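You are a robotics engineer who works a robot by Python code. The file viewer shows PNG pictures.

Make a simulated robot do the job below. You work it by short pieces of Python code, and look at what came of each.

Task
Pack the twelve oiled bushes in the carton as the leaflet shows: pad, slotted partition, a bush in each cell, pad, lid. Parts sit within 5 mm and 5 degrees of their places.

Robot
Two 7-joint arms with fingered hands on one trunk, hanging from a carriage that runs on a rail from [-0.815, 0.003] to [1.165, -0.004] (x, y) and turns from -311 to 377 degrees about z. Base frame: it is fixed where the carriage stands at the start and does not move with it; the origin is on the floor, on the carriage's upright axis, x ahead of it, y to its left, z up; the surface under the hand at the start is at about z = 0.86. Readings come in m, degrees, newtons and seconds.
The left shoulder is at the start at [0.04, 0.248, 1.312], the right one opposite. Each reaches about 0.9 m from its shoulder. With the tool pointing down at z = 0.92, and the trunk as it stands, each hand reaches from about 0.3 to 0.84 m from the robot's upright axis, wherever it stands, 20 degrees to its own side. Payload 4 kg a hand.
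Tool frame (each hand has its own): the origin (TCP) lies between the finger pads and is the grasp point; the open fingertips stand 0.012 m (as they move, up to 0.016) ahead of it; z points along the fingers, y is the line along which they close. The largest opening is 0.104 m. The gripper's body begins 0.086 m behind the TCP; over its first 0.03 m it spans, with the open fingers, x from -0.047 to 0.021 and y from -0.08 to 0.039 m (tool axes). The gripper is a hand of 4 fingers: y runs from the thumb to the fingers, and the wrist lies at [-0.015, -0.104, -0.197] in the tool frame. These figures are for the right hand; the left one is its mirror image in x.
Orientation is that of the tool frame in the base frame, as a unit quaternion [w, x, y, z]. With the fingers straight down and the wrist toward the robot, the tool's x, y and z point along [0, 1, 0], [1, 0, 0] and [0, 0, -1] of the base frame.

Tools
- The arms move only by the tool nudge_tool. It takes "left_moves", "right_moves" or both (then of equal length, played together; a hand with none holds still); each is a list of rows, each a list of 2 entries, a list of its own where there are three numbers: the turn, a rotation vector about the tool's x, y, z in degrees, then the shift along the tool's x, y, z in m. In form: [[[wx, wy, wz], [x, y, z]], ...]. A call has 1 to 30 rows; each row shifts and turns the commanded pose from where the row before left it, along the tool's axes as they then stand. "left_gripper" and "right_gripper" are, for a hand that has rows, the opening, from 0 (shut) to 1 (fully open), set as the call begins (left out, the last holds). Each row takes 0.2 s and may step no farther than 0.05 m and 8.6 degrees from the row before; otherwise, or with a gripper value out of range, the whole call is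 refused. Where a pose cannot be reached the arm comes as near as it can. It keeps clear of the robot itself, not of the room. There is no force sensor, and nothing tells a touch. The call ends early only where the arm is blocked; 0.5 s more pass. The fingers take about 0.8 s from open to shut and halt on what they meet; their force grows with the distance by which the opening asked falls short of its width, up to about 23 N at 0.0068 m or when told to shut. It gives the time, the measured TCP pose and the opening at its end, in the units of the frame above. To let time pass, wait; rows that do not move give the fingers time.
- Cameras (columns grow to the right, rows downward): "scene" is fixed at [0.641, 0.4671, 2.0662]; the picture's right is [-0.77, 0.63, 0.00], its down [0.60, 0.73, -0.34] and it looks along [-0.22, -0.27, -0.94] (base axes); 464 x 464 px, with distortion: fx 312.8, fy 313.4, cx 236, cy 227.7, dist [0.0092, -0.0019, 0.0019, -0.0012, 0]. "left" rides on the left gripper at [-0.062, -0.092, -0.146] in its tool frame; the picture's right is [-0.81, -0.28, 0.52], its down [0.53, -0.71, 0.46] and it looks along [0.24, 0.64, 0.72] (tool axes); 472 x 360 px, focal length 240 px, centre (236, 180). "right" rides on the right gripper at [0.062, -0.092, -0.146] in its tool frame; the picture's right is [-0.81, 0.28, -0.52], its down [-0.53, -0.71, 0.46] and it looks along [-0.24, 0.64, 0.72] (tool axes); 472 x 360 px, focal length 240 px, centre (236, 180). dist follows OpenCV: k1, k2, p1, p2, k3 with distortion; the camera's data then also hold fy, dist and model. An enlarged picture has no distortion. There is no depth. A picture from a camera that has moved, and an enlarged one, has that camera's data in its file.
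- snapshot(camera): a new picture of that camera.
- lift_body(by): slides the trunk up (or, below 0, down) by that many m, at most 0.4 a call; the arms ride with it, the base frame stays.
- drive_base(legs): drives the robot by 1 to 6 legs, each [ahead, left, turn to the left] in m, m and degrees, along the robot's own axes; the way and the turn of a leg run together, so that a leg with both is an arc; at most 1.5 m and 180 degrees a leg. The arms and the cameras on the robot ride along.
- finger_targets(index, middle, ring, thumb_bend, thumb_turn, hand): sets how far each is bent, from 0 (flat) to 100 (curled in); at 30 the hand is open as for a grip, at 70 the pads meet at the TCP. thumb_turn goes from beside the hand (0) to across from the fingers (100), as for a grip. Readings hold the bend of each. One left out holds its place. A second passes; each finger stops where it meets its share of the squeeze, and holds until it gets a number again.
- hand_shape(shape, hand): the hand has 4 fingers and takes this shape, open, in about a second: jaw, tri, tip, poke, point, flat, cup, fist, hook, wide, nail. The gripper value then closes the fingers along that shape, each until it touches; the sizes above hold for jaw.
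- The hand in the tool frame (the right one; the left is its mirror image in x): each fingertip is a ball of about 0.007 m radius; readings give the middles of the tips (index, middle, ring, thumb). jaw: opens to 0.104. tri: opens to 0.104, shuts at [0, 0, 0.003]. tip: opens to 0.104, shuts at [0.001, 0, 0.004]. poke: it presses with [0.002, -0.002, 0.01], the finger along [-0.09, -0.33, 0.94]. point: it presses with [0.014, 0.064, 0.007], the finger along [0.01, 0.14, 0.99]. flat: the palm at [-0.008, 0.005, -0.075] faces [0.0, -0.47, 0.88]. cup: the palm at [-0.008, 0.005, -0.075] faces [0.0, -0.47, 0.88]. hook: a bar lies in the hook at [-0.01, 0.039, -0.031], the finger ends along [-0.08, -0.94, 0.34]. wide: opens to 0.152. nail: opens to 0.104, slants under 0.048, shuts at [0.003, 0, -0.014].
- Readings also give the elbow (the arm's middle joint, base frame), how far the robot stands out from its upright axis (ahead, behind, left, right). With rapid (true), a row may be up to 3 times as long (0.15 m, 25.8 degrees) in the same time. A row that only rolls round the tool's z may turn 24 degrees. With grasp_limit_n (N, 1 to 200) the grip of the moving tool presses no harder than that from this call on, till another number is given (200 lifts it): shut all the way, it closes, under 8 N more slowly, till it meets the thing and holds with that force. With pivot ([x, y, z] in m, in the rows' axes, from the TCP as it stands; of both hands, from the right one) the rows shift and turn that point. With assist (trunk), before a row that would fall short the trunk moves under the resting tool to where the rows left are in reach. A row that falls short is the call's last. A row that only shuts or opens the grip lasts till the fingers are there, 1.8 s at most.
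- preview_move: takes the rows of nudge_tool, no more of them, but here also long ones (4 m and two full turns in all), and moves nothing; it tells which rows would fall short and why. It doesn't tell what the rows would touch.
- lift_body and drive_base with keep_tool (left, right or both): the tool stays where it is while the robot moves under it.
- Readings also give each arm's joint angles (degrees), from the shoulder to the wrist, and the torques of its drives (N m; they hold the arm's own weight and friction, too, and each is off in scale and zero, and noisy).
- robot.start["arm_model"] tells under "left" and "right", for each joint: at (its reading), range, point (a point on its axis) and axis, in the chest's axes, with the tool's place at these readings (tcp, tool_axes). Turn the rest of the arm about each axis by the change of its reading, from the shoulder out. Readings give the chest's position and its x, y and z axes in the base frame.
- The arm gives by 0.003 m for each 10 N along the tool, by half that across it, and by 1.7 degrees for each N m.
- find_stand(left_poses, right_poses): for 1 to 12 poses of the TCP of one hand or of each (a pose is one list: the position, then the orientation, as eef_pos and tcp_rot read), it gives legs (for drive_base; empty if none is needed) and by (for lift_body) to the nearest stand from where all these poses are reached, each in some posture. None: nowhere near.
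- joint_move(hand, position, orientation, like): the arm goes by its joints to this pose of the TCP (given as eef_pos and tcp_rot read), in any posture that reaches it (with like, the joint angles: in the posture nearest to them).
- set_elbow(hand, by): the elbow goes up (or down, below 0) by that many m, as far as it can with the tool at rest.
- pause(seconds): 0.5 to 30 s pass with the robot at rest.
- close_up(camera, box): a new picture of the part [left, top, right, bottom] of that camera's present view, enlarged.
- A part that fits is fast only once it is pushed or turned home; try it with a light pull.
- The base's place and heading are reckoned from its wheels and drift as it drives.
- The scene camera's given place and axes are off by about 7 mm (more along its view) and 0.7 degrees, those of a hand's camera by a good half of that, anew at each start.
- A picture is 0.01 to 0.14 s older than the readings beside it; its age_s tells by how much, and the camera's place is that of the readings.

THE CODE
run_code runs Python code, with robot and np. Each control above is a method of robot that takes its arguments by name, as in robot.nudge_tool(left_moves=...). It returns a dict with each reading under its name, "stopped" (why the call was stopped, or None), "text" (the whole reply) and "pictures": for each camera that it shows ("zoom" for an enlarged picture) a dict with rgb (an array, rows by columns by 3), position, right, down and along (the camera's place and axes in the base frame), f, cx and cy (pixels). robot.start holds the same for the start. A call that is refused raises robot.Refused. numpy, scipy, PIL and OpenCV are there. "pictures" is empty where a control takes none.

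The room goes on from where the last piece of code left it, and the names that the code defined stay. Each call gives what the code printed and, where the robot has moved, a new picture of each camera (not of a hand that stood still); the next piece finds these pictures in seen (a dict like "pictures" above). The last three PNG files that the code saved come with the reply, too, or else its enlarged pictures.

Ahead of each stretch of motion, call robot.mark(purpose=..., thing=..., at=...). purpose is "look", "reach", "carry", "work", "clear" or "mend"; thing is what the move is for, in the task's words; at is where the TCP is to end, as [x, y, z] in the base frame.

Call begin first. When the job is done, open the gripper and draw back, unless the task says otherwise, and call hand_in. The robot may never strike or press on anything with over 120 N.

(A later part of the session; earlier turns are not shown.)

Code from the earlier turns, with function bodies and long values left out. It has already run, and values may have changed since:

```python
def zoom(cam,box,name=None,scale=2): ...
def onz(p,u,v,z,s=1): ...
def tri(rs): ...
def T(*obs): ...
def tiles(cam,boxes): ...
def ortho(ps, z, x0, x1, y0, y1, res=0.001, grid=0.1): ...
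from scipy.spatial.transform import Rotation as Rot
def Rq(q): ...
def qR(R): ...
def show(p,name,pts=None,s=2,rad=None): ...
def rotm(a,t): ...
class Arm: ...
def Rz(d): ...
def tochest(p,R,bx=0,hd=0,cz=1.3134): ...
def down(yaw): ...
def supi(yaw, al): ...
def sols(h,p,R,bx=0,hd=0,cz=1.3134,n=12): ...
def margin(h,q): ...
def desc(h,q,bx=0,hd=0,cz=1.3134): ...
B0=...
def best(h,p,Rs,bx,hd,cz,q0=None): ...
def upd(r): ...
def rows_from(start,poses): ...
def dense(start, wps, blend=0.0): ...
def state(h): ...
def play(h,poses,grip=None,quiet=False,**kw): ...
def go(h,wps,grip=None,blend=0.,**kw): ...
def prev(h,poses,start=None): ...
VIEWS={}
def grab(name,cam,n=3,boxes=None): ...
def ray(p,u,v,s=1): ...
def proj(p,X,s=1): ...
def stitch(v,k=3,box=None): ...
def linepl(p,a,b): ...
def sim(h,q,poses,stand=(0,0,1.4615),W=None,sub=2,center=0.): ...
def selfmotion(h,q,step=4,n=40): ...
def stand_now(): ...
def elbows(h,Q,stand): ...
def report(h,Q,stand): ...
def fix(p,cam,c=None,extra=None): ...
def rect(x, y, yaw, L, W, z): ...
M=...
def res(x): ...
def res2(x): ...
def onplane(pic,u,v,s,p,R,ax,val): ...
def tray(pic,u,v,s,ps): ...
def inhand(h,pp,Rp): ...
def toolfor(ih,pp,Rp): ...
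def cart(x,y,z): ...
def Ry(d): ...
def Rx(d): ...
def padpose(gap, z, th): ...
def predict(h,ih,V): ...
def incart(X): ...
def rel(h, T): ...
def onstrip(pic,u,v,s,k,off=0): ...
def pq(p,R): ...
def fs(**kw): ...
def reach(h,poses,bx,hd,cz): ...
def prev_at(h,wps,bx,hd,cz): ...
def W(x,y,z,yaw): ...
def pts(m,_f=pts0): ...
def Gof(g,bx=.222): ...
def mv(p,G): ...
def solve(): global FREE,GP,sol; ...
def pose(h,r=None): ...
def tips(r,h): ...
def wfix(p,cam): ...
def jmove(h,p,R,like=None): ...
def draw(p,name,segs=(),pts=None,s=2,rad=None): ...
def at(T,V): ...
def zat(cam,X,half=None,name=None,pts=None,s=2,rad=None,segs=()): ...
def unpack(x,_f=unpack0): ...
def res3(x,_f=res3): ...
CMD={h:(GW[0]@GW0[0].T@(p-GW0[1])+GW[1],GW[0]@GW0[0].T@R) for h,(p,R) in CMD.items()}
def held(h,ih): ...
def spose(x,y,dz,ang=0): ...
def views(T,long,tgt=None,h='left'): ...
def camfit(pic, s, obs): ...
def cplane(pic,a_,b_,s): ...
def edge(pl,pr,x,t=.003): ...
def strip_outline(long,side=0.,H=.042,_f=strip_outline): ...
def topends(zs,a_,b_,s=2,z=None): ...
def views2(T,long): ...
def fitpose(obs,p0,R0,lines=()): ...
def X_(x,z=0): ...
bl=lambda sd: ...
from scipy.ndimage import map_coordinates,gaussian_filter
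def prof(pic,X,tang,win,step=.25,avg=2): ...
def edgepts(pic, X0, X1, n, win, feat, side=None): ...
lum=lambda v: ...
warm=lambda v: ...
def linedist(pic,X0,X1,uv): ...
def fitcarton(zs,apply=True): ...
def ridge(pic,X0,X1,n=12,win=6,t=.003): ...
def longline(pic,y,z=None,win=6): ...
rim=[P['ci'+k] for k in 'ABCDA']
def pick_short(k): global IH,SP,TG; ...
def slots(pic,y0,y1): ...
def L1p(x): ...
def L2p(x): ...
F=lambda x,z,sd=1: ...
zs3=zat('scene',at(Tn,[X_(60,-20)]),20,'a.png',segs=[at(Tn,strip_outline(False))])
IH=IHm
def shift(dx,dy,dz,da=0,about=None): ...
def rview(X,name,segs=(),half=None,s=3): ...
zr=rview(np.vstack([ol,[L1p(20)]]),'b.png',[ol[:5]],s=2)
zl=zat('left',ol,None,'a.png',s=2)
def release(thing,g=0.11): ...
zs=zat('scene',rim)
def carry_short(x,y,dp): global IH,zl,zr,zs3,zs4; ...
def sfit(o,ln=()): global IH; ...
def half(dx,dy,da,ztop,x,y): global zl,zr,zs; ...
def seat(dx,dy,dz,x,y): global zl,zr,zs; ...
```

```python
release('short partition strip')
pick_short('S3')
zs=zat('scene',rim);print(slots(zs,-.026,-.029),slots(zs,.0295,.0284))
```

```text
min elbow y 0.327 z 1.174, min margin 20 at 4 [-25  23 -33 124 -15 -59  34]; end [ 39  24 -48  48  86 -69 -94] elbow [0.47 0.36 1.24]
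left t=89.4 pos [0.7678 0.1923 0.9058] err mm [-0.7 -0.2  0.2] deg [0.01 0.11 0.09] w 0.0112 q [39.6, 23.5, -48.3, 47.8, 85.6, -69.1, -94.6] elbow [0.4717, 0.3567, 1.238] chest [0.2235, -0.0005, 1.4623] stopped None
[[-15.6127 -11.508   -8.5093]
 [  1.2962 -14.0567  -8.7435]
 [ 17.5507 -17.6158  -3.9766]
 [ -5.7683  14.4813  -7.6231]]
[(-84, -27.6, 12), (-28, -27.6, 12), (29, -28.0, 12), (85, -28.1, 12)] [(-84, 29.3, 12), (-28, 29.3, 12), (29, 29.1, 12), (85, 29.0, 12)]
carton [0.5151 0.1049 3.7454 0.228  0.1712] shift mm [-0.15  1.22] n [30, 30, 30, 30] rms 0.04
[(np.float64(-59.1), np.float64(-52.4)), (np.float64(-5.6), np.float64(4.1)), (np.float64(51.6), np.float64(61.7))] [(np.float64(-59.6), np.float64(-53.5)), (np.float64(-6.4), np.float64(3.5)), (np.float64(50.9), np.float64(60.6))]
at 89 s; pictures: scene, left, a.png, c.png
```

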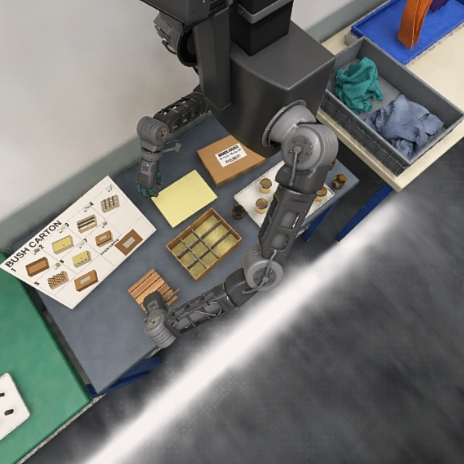

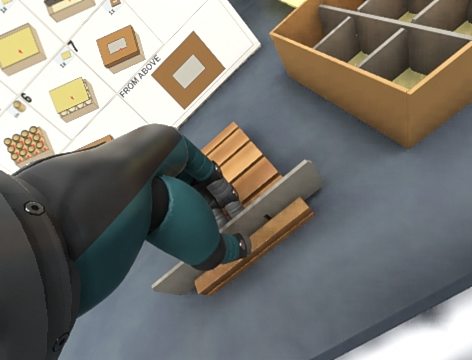

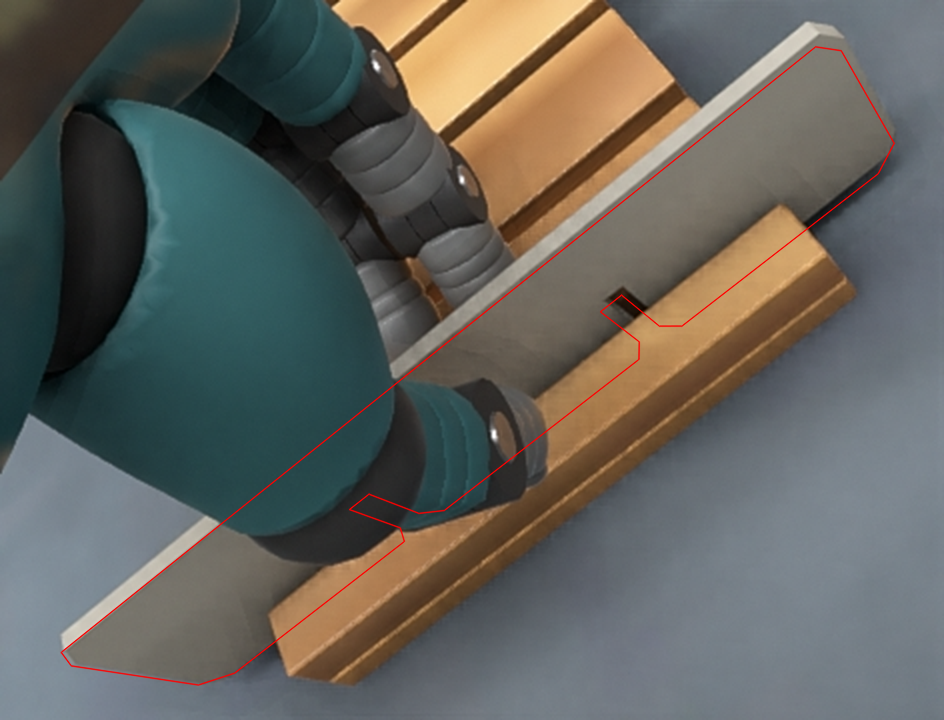

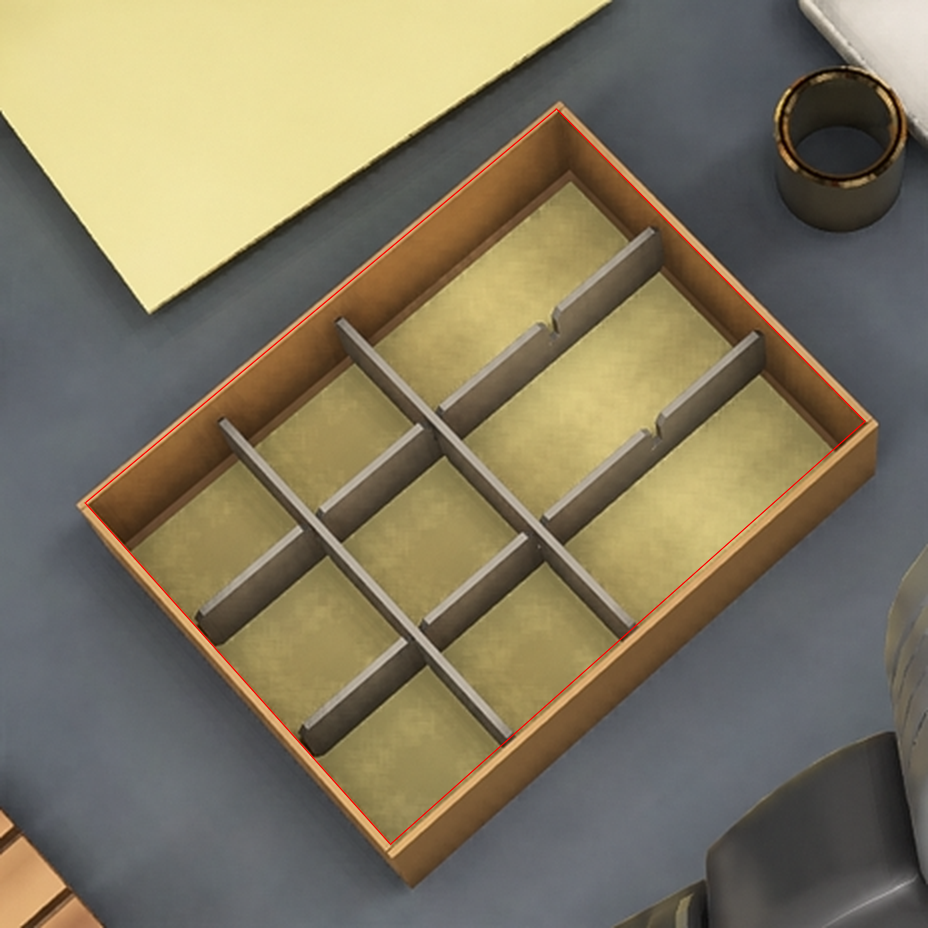

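```python
P=pts(M);rim=[P['ci'+k] for k in 'ABCDA'];ex_=Rz(M['cyaw'])@[1,0,0];ey_=Rz(M['cyaw'])@[0,1,0]
IHS=(np.array([.0075,-.001,-.005]),down(-100.).T@np.eye(3))
carry_short(-.0578,-.0003,[0,-.0005,0])
```

```text
min elbow y 0.359 z 1.197, min margin 12 at 16 [-33  27 -37 132 -24 -60  40]; end [-35  25 -38 130 -31 -60  46] elbow [0.11 0.37 1.2 ]
left t=94.5 pos [0.4568 0.094  0.9635] err mm [-0.8  0.7 -0.1] deg [ 0.08 -0.09 -0.24] w 0.0 q [-34.6, 25.8, -38.9, 130.2, -30.4, -60.4, 46.2] elbow [0.1105, 0.3714, 1.2029] chest [0.2235, -0.0004, 1.4624] stopped None
[[-0.0069, 0.0064, 0.0054], [0.0109, 0.0051, 0.0039], [0.028, 0.0023, -0.0001], [0.0001, -0.0084, 0.003]]
at 94 s; pictures: scene, left, a.png, b.png, c.png
```

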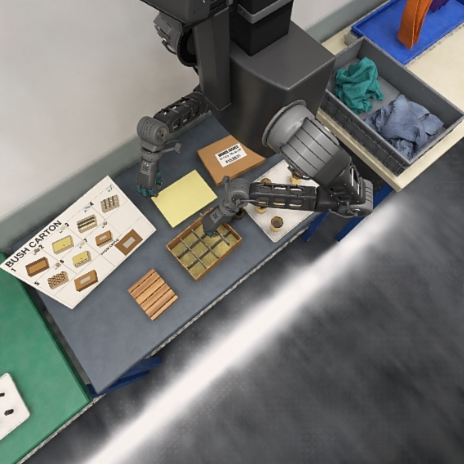

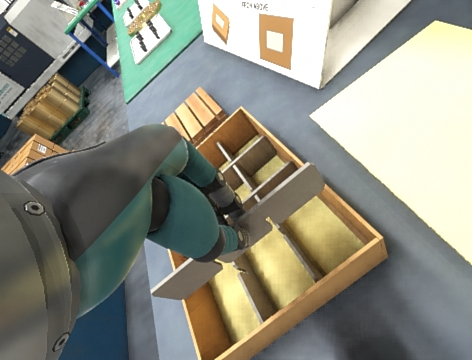

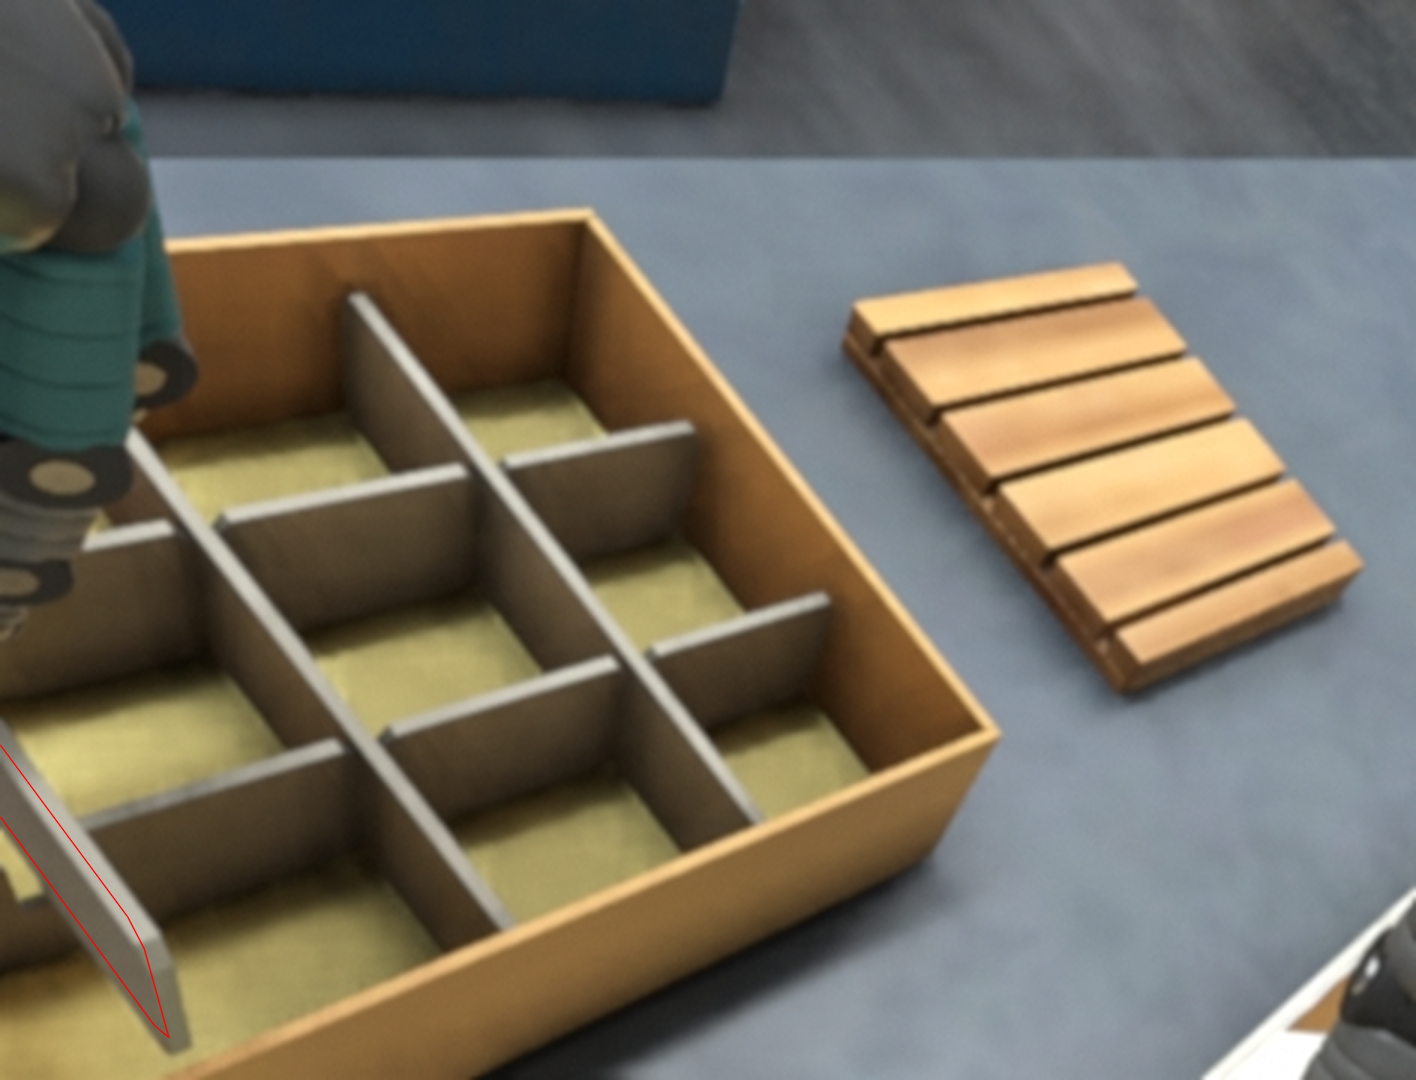

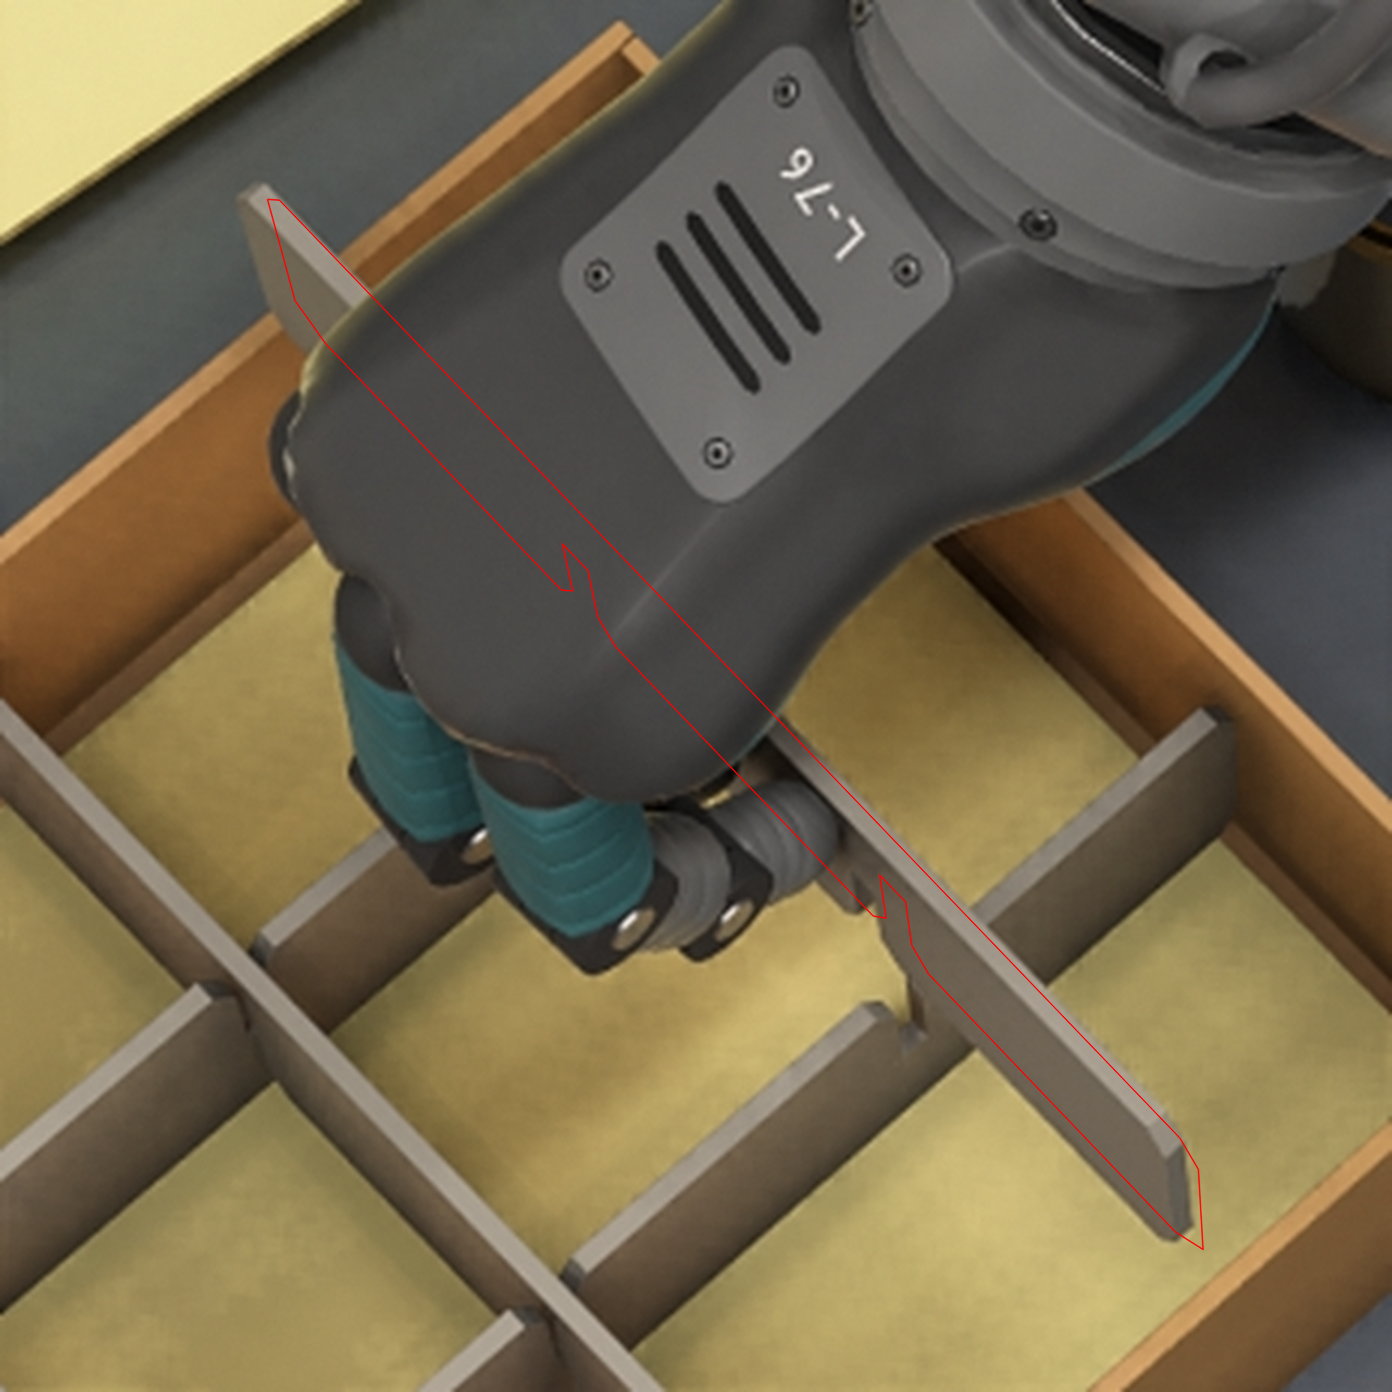

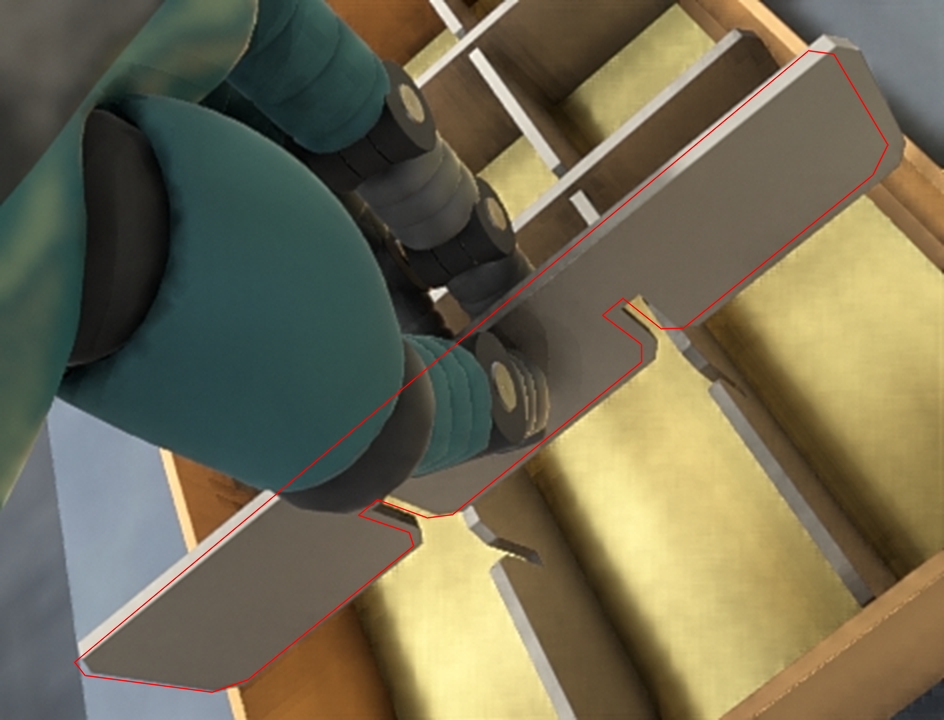

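```python
Tn=sfit([(zr,3,X_(-79.5),147,935),(zr,3,X_(-82.5,-5),163,971),(zr,3,X_(-82.5,-37),180,1047),(zs3,3,X_(-79.5),263,190),(zs3,3,X_(79.5),1159,1120),(zs3,3,X_(82.5,-5),1176,1152),(zs3,3,X_(82.5,-37),1183,1232)],[(zs3,3,F(0,-42,-1),F(70,-42,-1),1000,1077)])
c=incart(Tn[0])[0];e=Rot.from_matrix(Rz(-M['cyaw']-90)@Tn[1]).as_euler('ZYX',degrees=True);mid_=incart(at(Tn,[X_(0,-21)]))[0]
assert abs(c[0]+.0578)<.004 and abs(c[1])<.005
half(-.0578-mid_[0],-.0004-mid_[1],.6-e[0],c[2],-.0578,-.0004)
```

```text
res [-1.7  0.7 -1.7 -4.   2.8  2.5 -2.4  0.5 -1.7 -0.4  0.1 -0.5  0.8  4.4  1.6]
[[-0.0579 -0.0025  0.9685]] [-0.2922 -1.1244 -0.353 ] [[-0.0578 -0.0302  0.926 ]
 [-0.0575  0.0268  0.9271]]
[ 0.0047  0.0001 -0.005 ]
left t=96.0 pos [0.4571 0.0951 0.9267] err mm [-0.4  0.2 -2.3] deg [ 0.23 -0.25 -0.16] w 0.0 q [-33.9, 25.2, -38.7, 124.1, -32.1, -56.3, 49.9] elbow [0.1138, 0.3685, 1.1978] chest [0.2233, -0.0015, 1.4616] stopped None
at 96 s; pictures: scene, left, b.png, a.png, c.png
```

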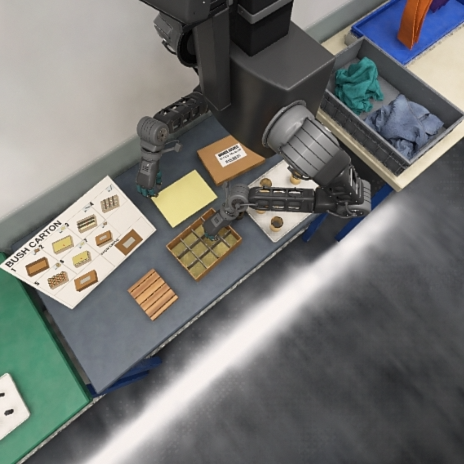

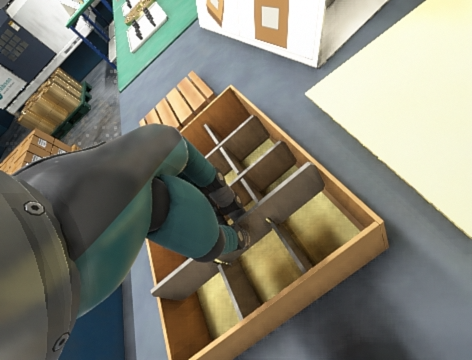

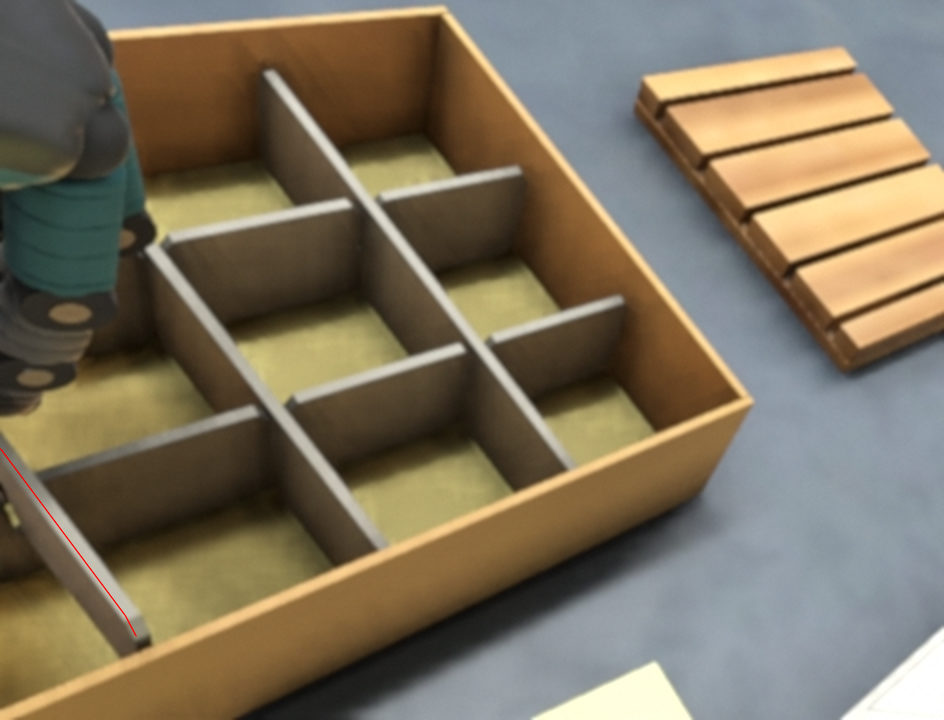

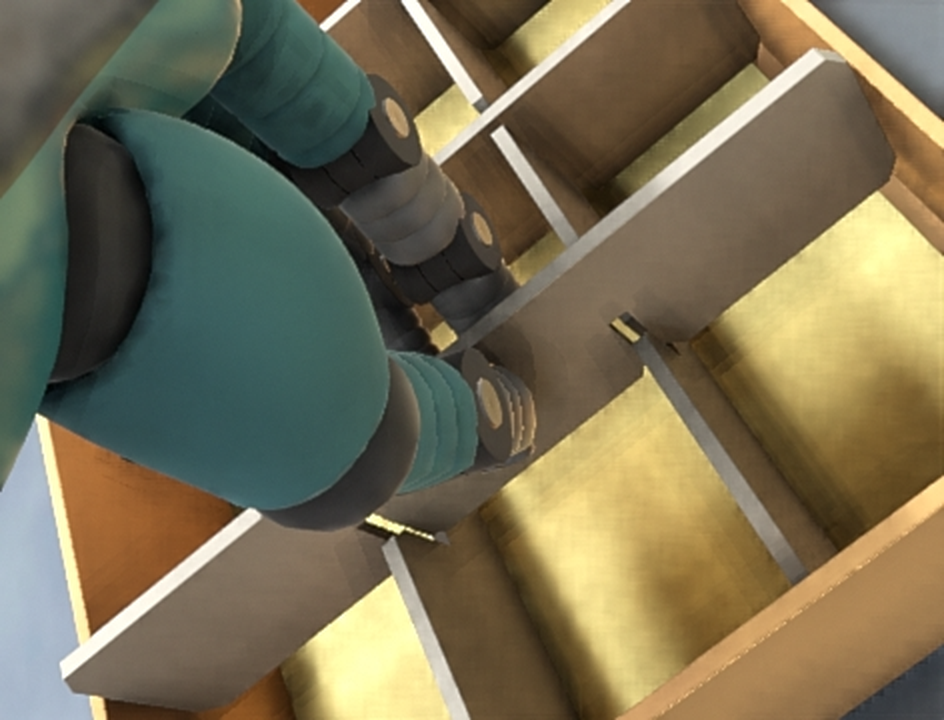

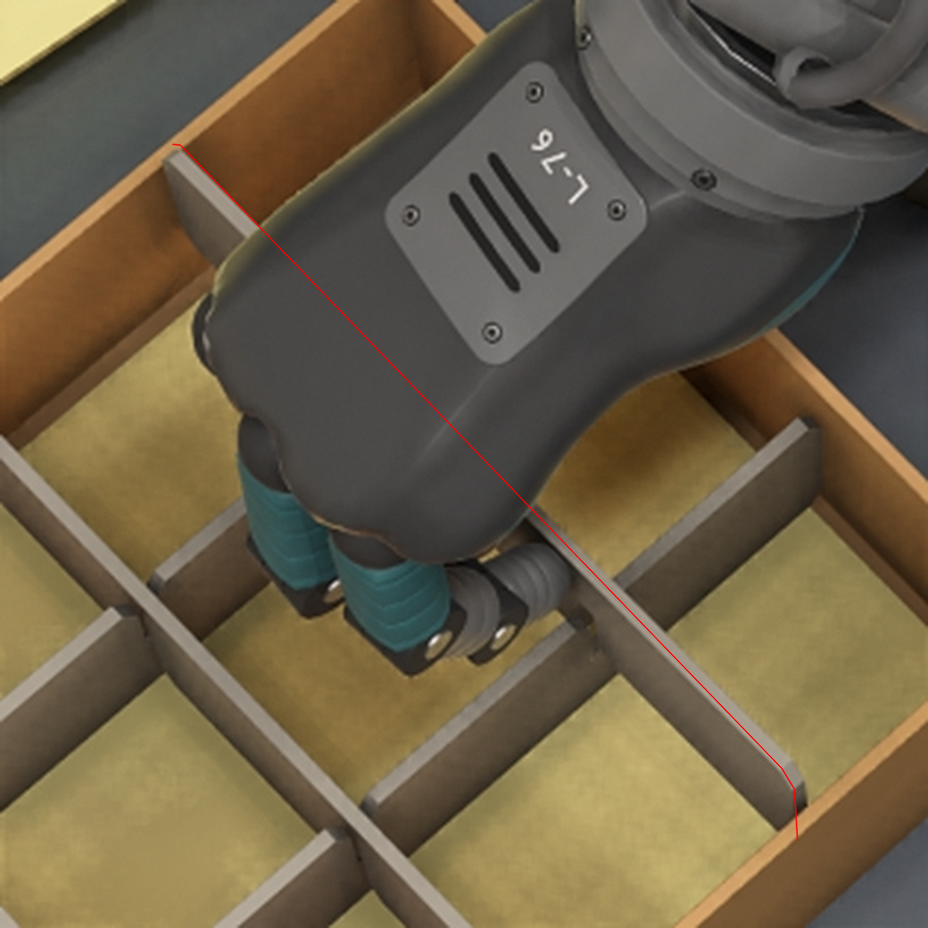

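```python
import inspect
robot.mark(purpose='carry',thing='short partition strip',at=(CMD['left'][0]+[0,0,-.0262]).tolist())
seat(0,0,-.0262,-.0578,-.0004)
```

```text
left t=97.3 pos [0.4574 0.0947 0.9035] err mm [-0.1 -0.2  0.7] deg [ 0.24 -0.09 -0.16] w 0.0 q [-33.4, 24.1, -38.6, 119.5, -33.3, -52.9, 51.6] elbow [0.1183, 0.3605, 1.1929] chest [0.2233, -0.0014, 1.4616] stopped None
at 97 s; pictures: scene, left, b.png, a.png, c.png
```

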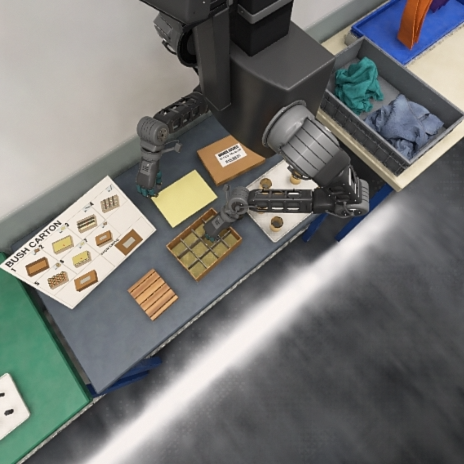

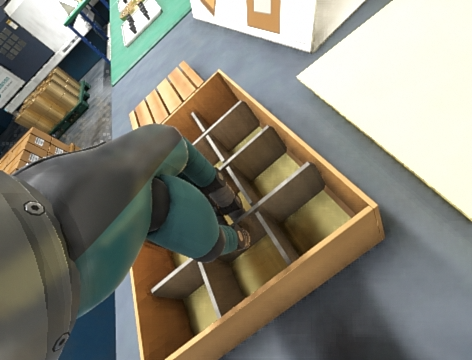

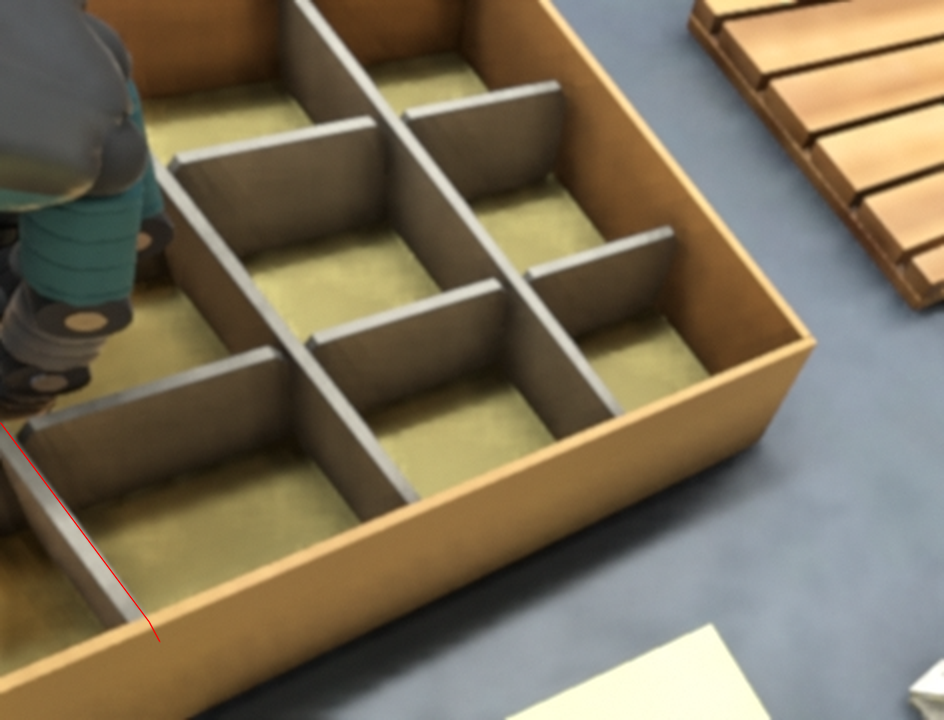

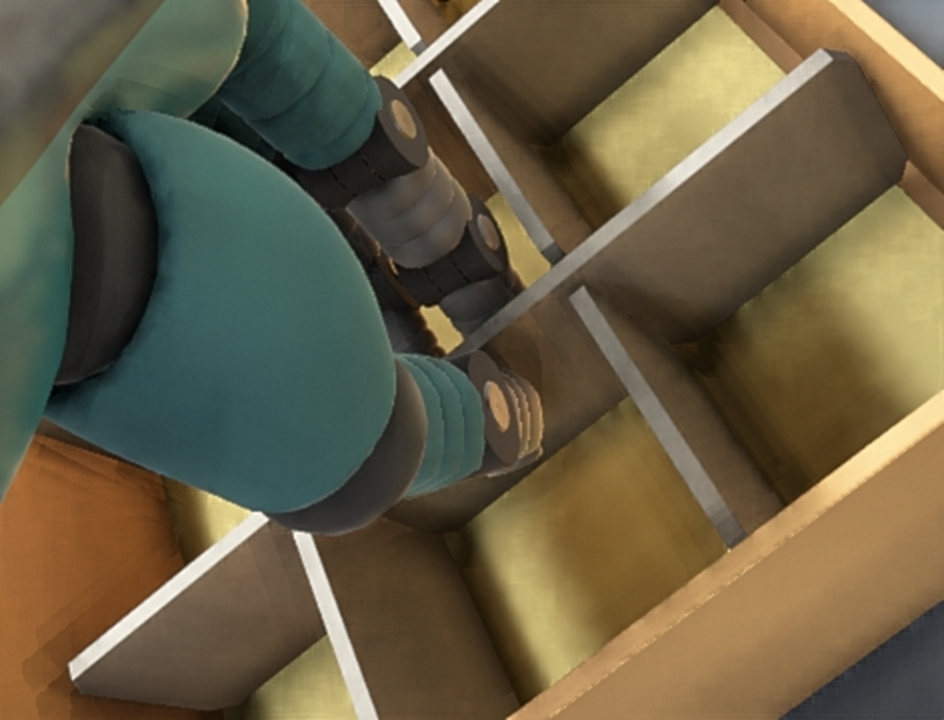

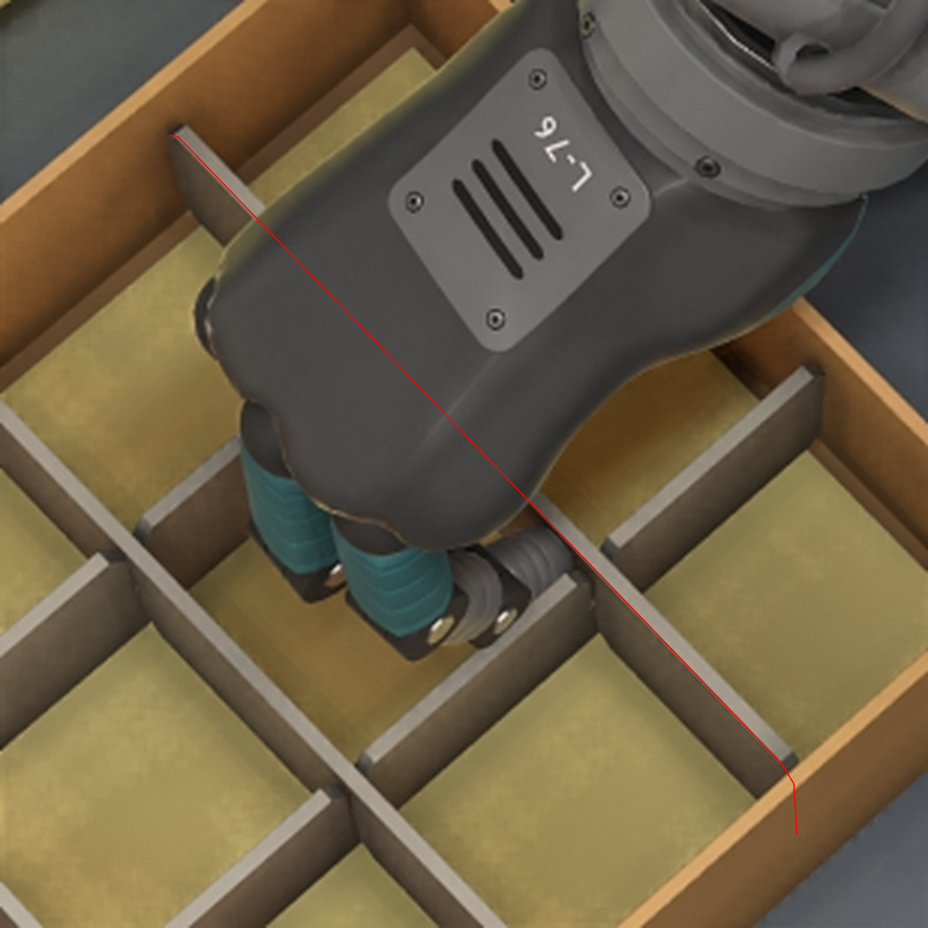

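```python
for k in ['S0','S6']:
    v=VIEWS[k];print(k,len(v['tiles']),[ (t['rgb'].shape,round(t['f'])) for t in v['tiles']][:3])
    p=stitch(v,k=5,box=[230,40,440,250]);pf=wfix(p,'scene')
    draw(pf,k+'.png',pts=np.array(B0)+[.006,-.005,0],s=1,rad=.025)
```

```text
S0 4 [((464, 464, 3), 1730), ((464, 464, 3), 1818), ((464, 464, 3), 1708)]
S6 7 [((464, 464, 3), 1862), ((464, 464, 3), 1863), ((464, 464, 3), 1858)]
at 97 s; pictures: S0.png, S6.png
```

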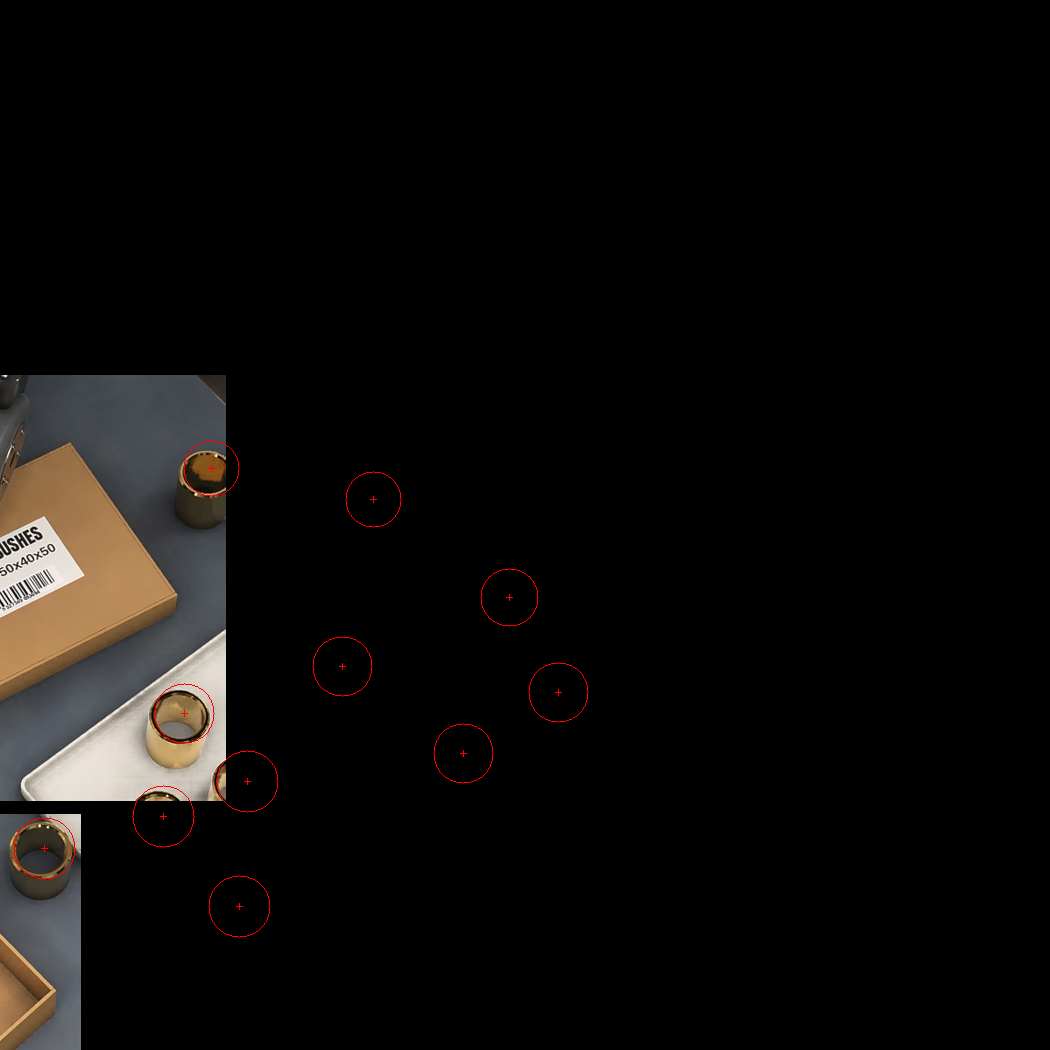

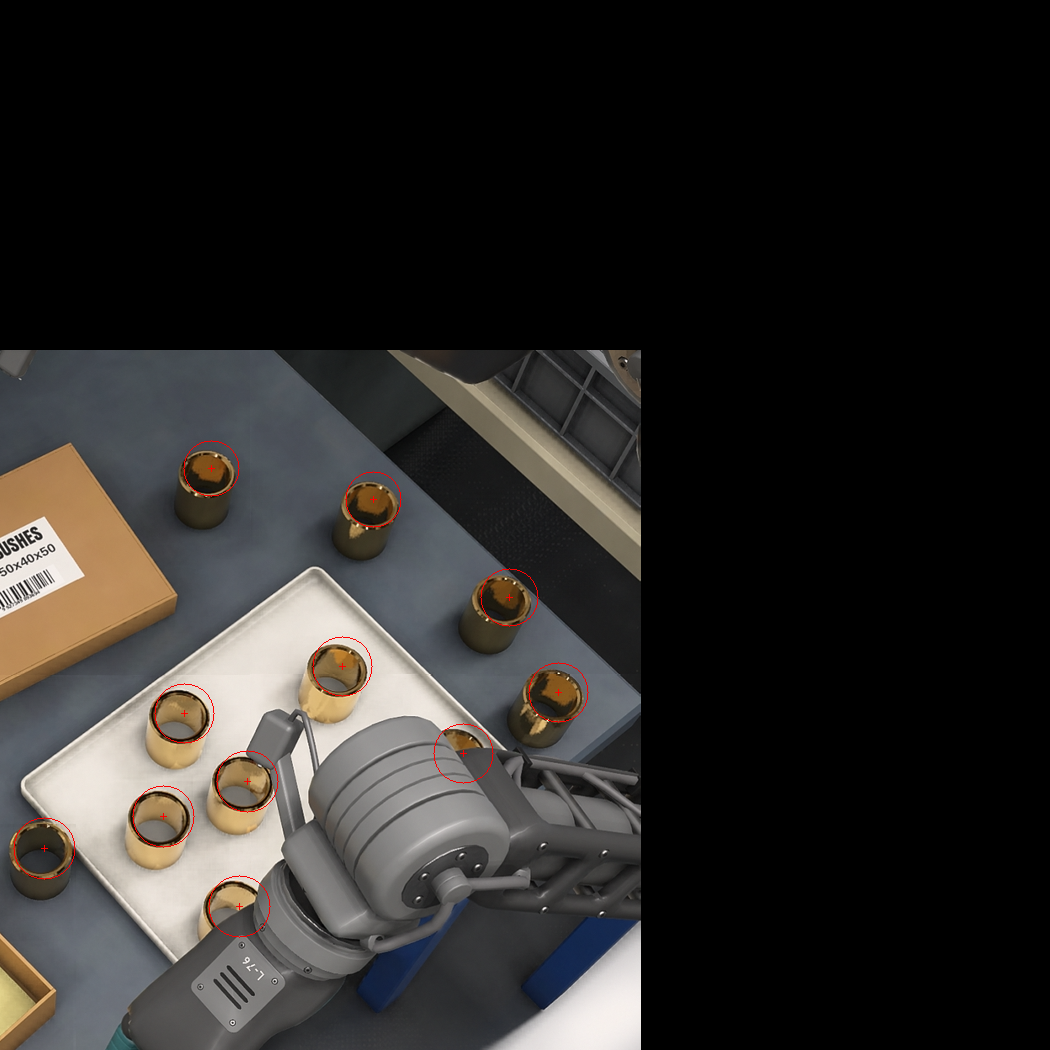

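```python
from scipy.optimize import minimize
def bushcurves(pic,c,ax=None,Ro=.025,Ri=.020,H=.05,n=48):
    # c: centre of the top face; returns dict of visible model curves (3-D polylines)
    c=np.array(c,float);ax=np.array([0,0,1.]) if ax is None else np.array(ax)/np.linalg.norm(ax)
    d=pic['position']-c;u=d-ax*(d@ax);D=np.linalg.norm(u);u/=D;v=np.cross(ax,u);t0=np.arccos(min(.99,Ro/D))
    arc=lambda R,a,b,dz,m:c-ax*dz+R*(np.outer(np.cos(np.linspace(a,b,m)),u)+np.outer(np.sin(np.linspace(a,b,m)),v))
    side=lambda t:c+Ro*(np.cos(t)*u+np.sin(t)*v)-np.outer(np.linspace(.003,H-.003,n//4),ax)
    return dict(far=arc(Ro-.0002,t0,2*np.pi-t0,.0003,n//2),bot=arc(Ro-.0002,-t0,t0,H-.0003,n//2),s1=side(t0),s2=side(-t0),inner=arc(Ri+.0002,0,2*np.pi,0,n),near=arc(Ro-.0002,-t0,t0,.0003,n//2))
def grads(pic,sg=1.0):
    k='gr%g'%sg
    if k not in pic:
        f=np.sqrt(pic['rgb'].astype(float)+10)
        pic[k]=[np.stack([gaussian_filter(f[...,c],sg,order=o) for c in range(3)],-1) for o in ((0,1),(1,0))]
    return pic[k]
def cscore(pic,cs,keys,sg=1.0,cap=.6):
    gx,gy=grads(pic,sg);s=0
    for k in keys:
        uv=proj(pic,cs[k]);t=np.gradient(uv,axis=0);t/=np.linalg.norm(t,axis=1)[:,None]+1e-9
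        g=np.stack([-t[:,1]*map_coordinates(gx[...,c],uv.T[::-1],order=1)+t[:,0]*map_coordinates(gy[...,c],uv.T[::-1],order=1) for c in range(3)],1)
        m=np.linalg.norm(g,axis=1)*sg;s+=np.sum(m/(m+cap))
    return s
def fitbush(pic,c0,rng_=.008,keys=('far','bot','s1','s2'),freez=False):
    c0=np.array(c0,float);best_=(-1,None)
    for dx in np.arange(-rng_,rng_+1e-6,.001):
        for dy in np.arange(-rng_,rng_+1e-6,.001):
            s=cscore(pic,bushcurves(pic,c0+[dx,dy,0]),keys,1.5)
            if s>best_[0]:best_=(s,c0+[dx,dy,0])
    c1=best_[1];f=lambda x:-cscore(pic,bushcurves(pic,c1+np.r_[x,0][:3]*1e-3,n=96),keys,1.0)
    m=3 if freez else 2
    so=minimize(f,np.zeros(m),method='Nelder-Mead',options=dict(initial_simplex=np.vstack([np.zeros(m),np.eye(m)*.5]),xatol=.02,fatol=.01))
    return c1+np.r_[so.x,0][:3]*1e-3,-so.fun/sum(len(bushcurves(pic,c1,n=96)[k]) for k in keys)
p6=wfix(stitch(VIEWS['S6'],k=6,box=[230,110,360,240]),'scene')
ZB=M['z0']+.05;ZT=ZB+.003
BU=[]
for i,b in enumerate(B0):
    z=ZB if b[2]<.913 else ZT
    c,s=fitbush(p6,[b[0]+.008,b[1]-.004,z]);BU.append(c);print(i,c,round(s,2))
draw(p6,'a.png',segs=[v for c in BU for v in bushcurves(p6,c).values()],s=2)
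```

```text
0 [0.3276 0.081  0.9106] 0.6
1 [0.2382 0.1213 0.9136] 0.66
2 [0.1651 0.0624 0.9136] 0.65
3 [0.1658 0.1406 0.9136] 0.61
4 [0.035  0.1126 0.9136] 0.64
5 [0.244  0.2192 0.9136] 0.43
6 [-0.0116 -0.1028  0.9106] 0.53
7 [-0.1     0.0108  0.9106] 0.51
8 [-0.1211  0.1505  0.9106] 0.56
9 [-0.0887  0.2422  0.9106] 0.59
10 [0.0152 0.2314 0.9136] 0.26
at 97 s; pictures: a.png
```

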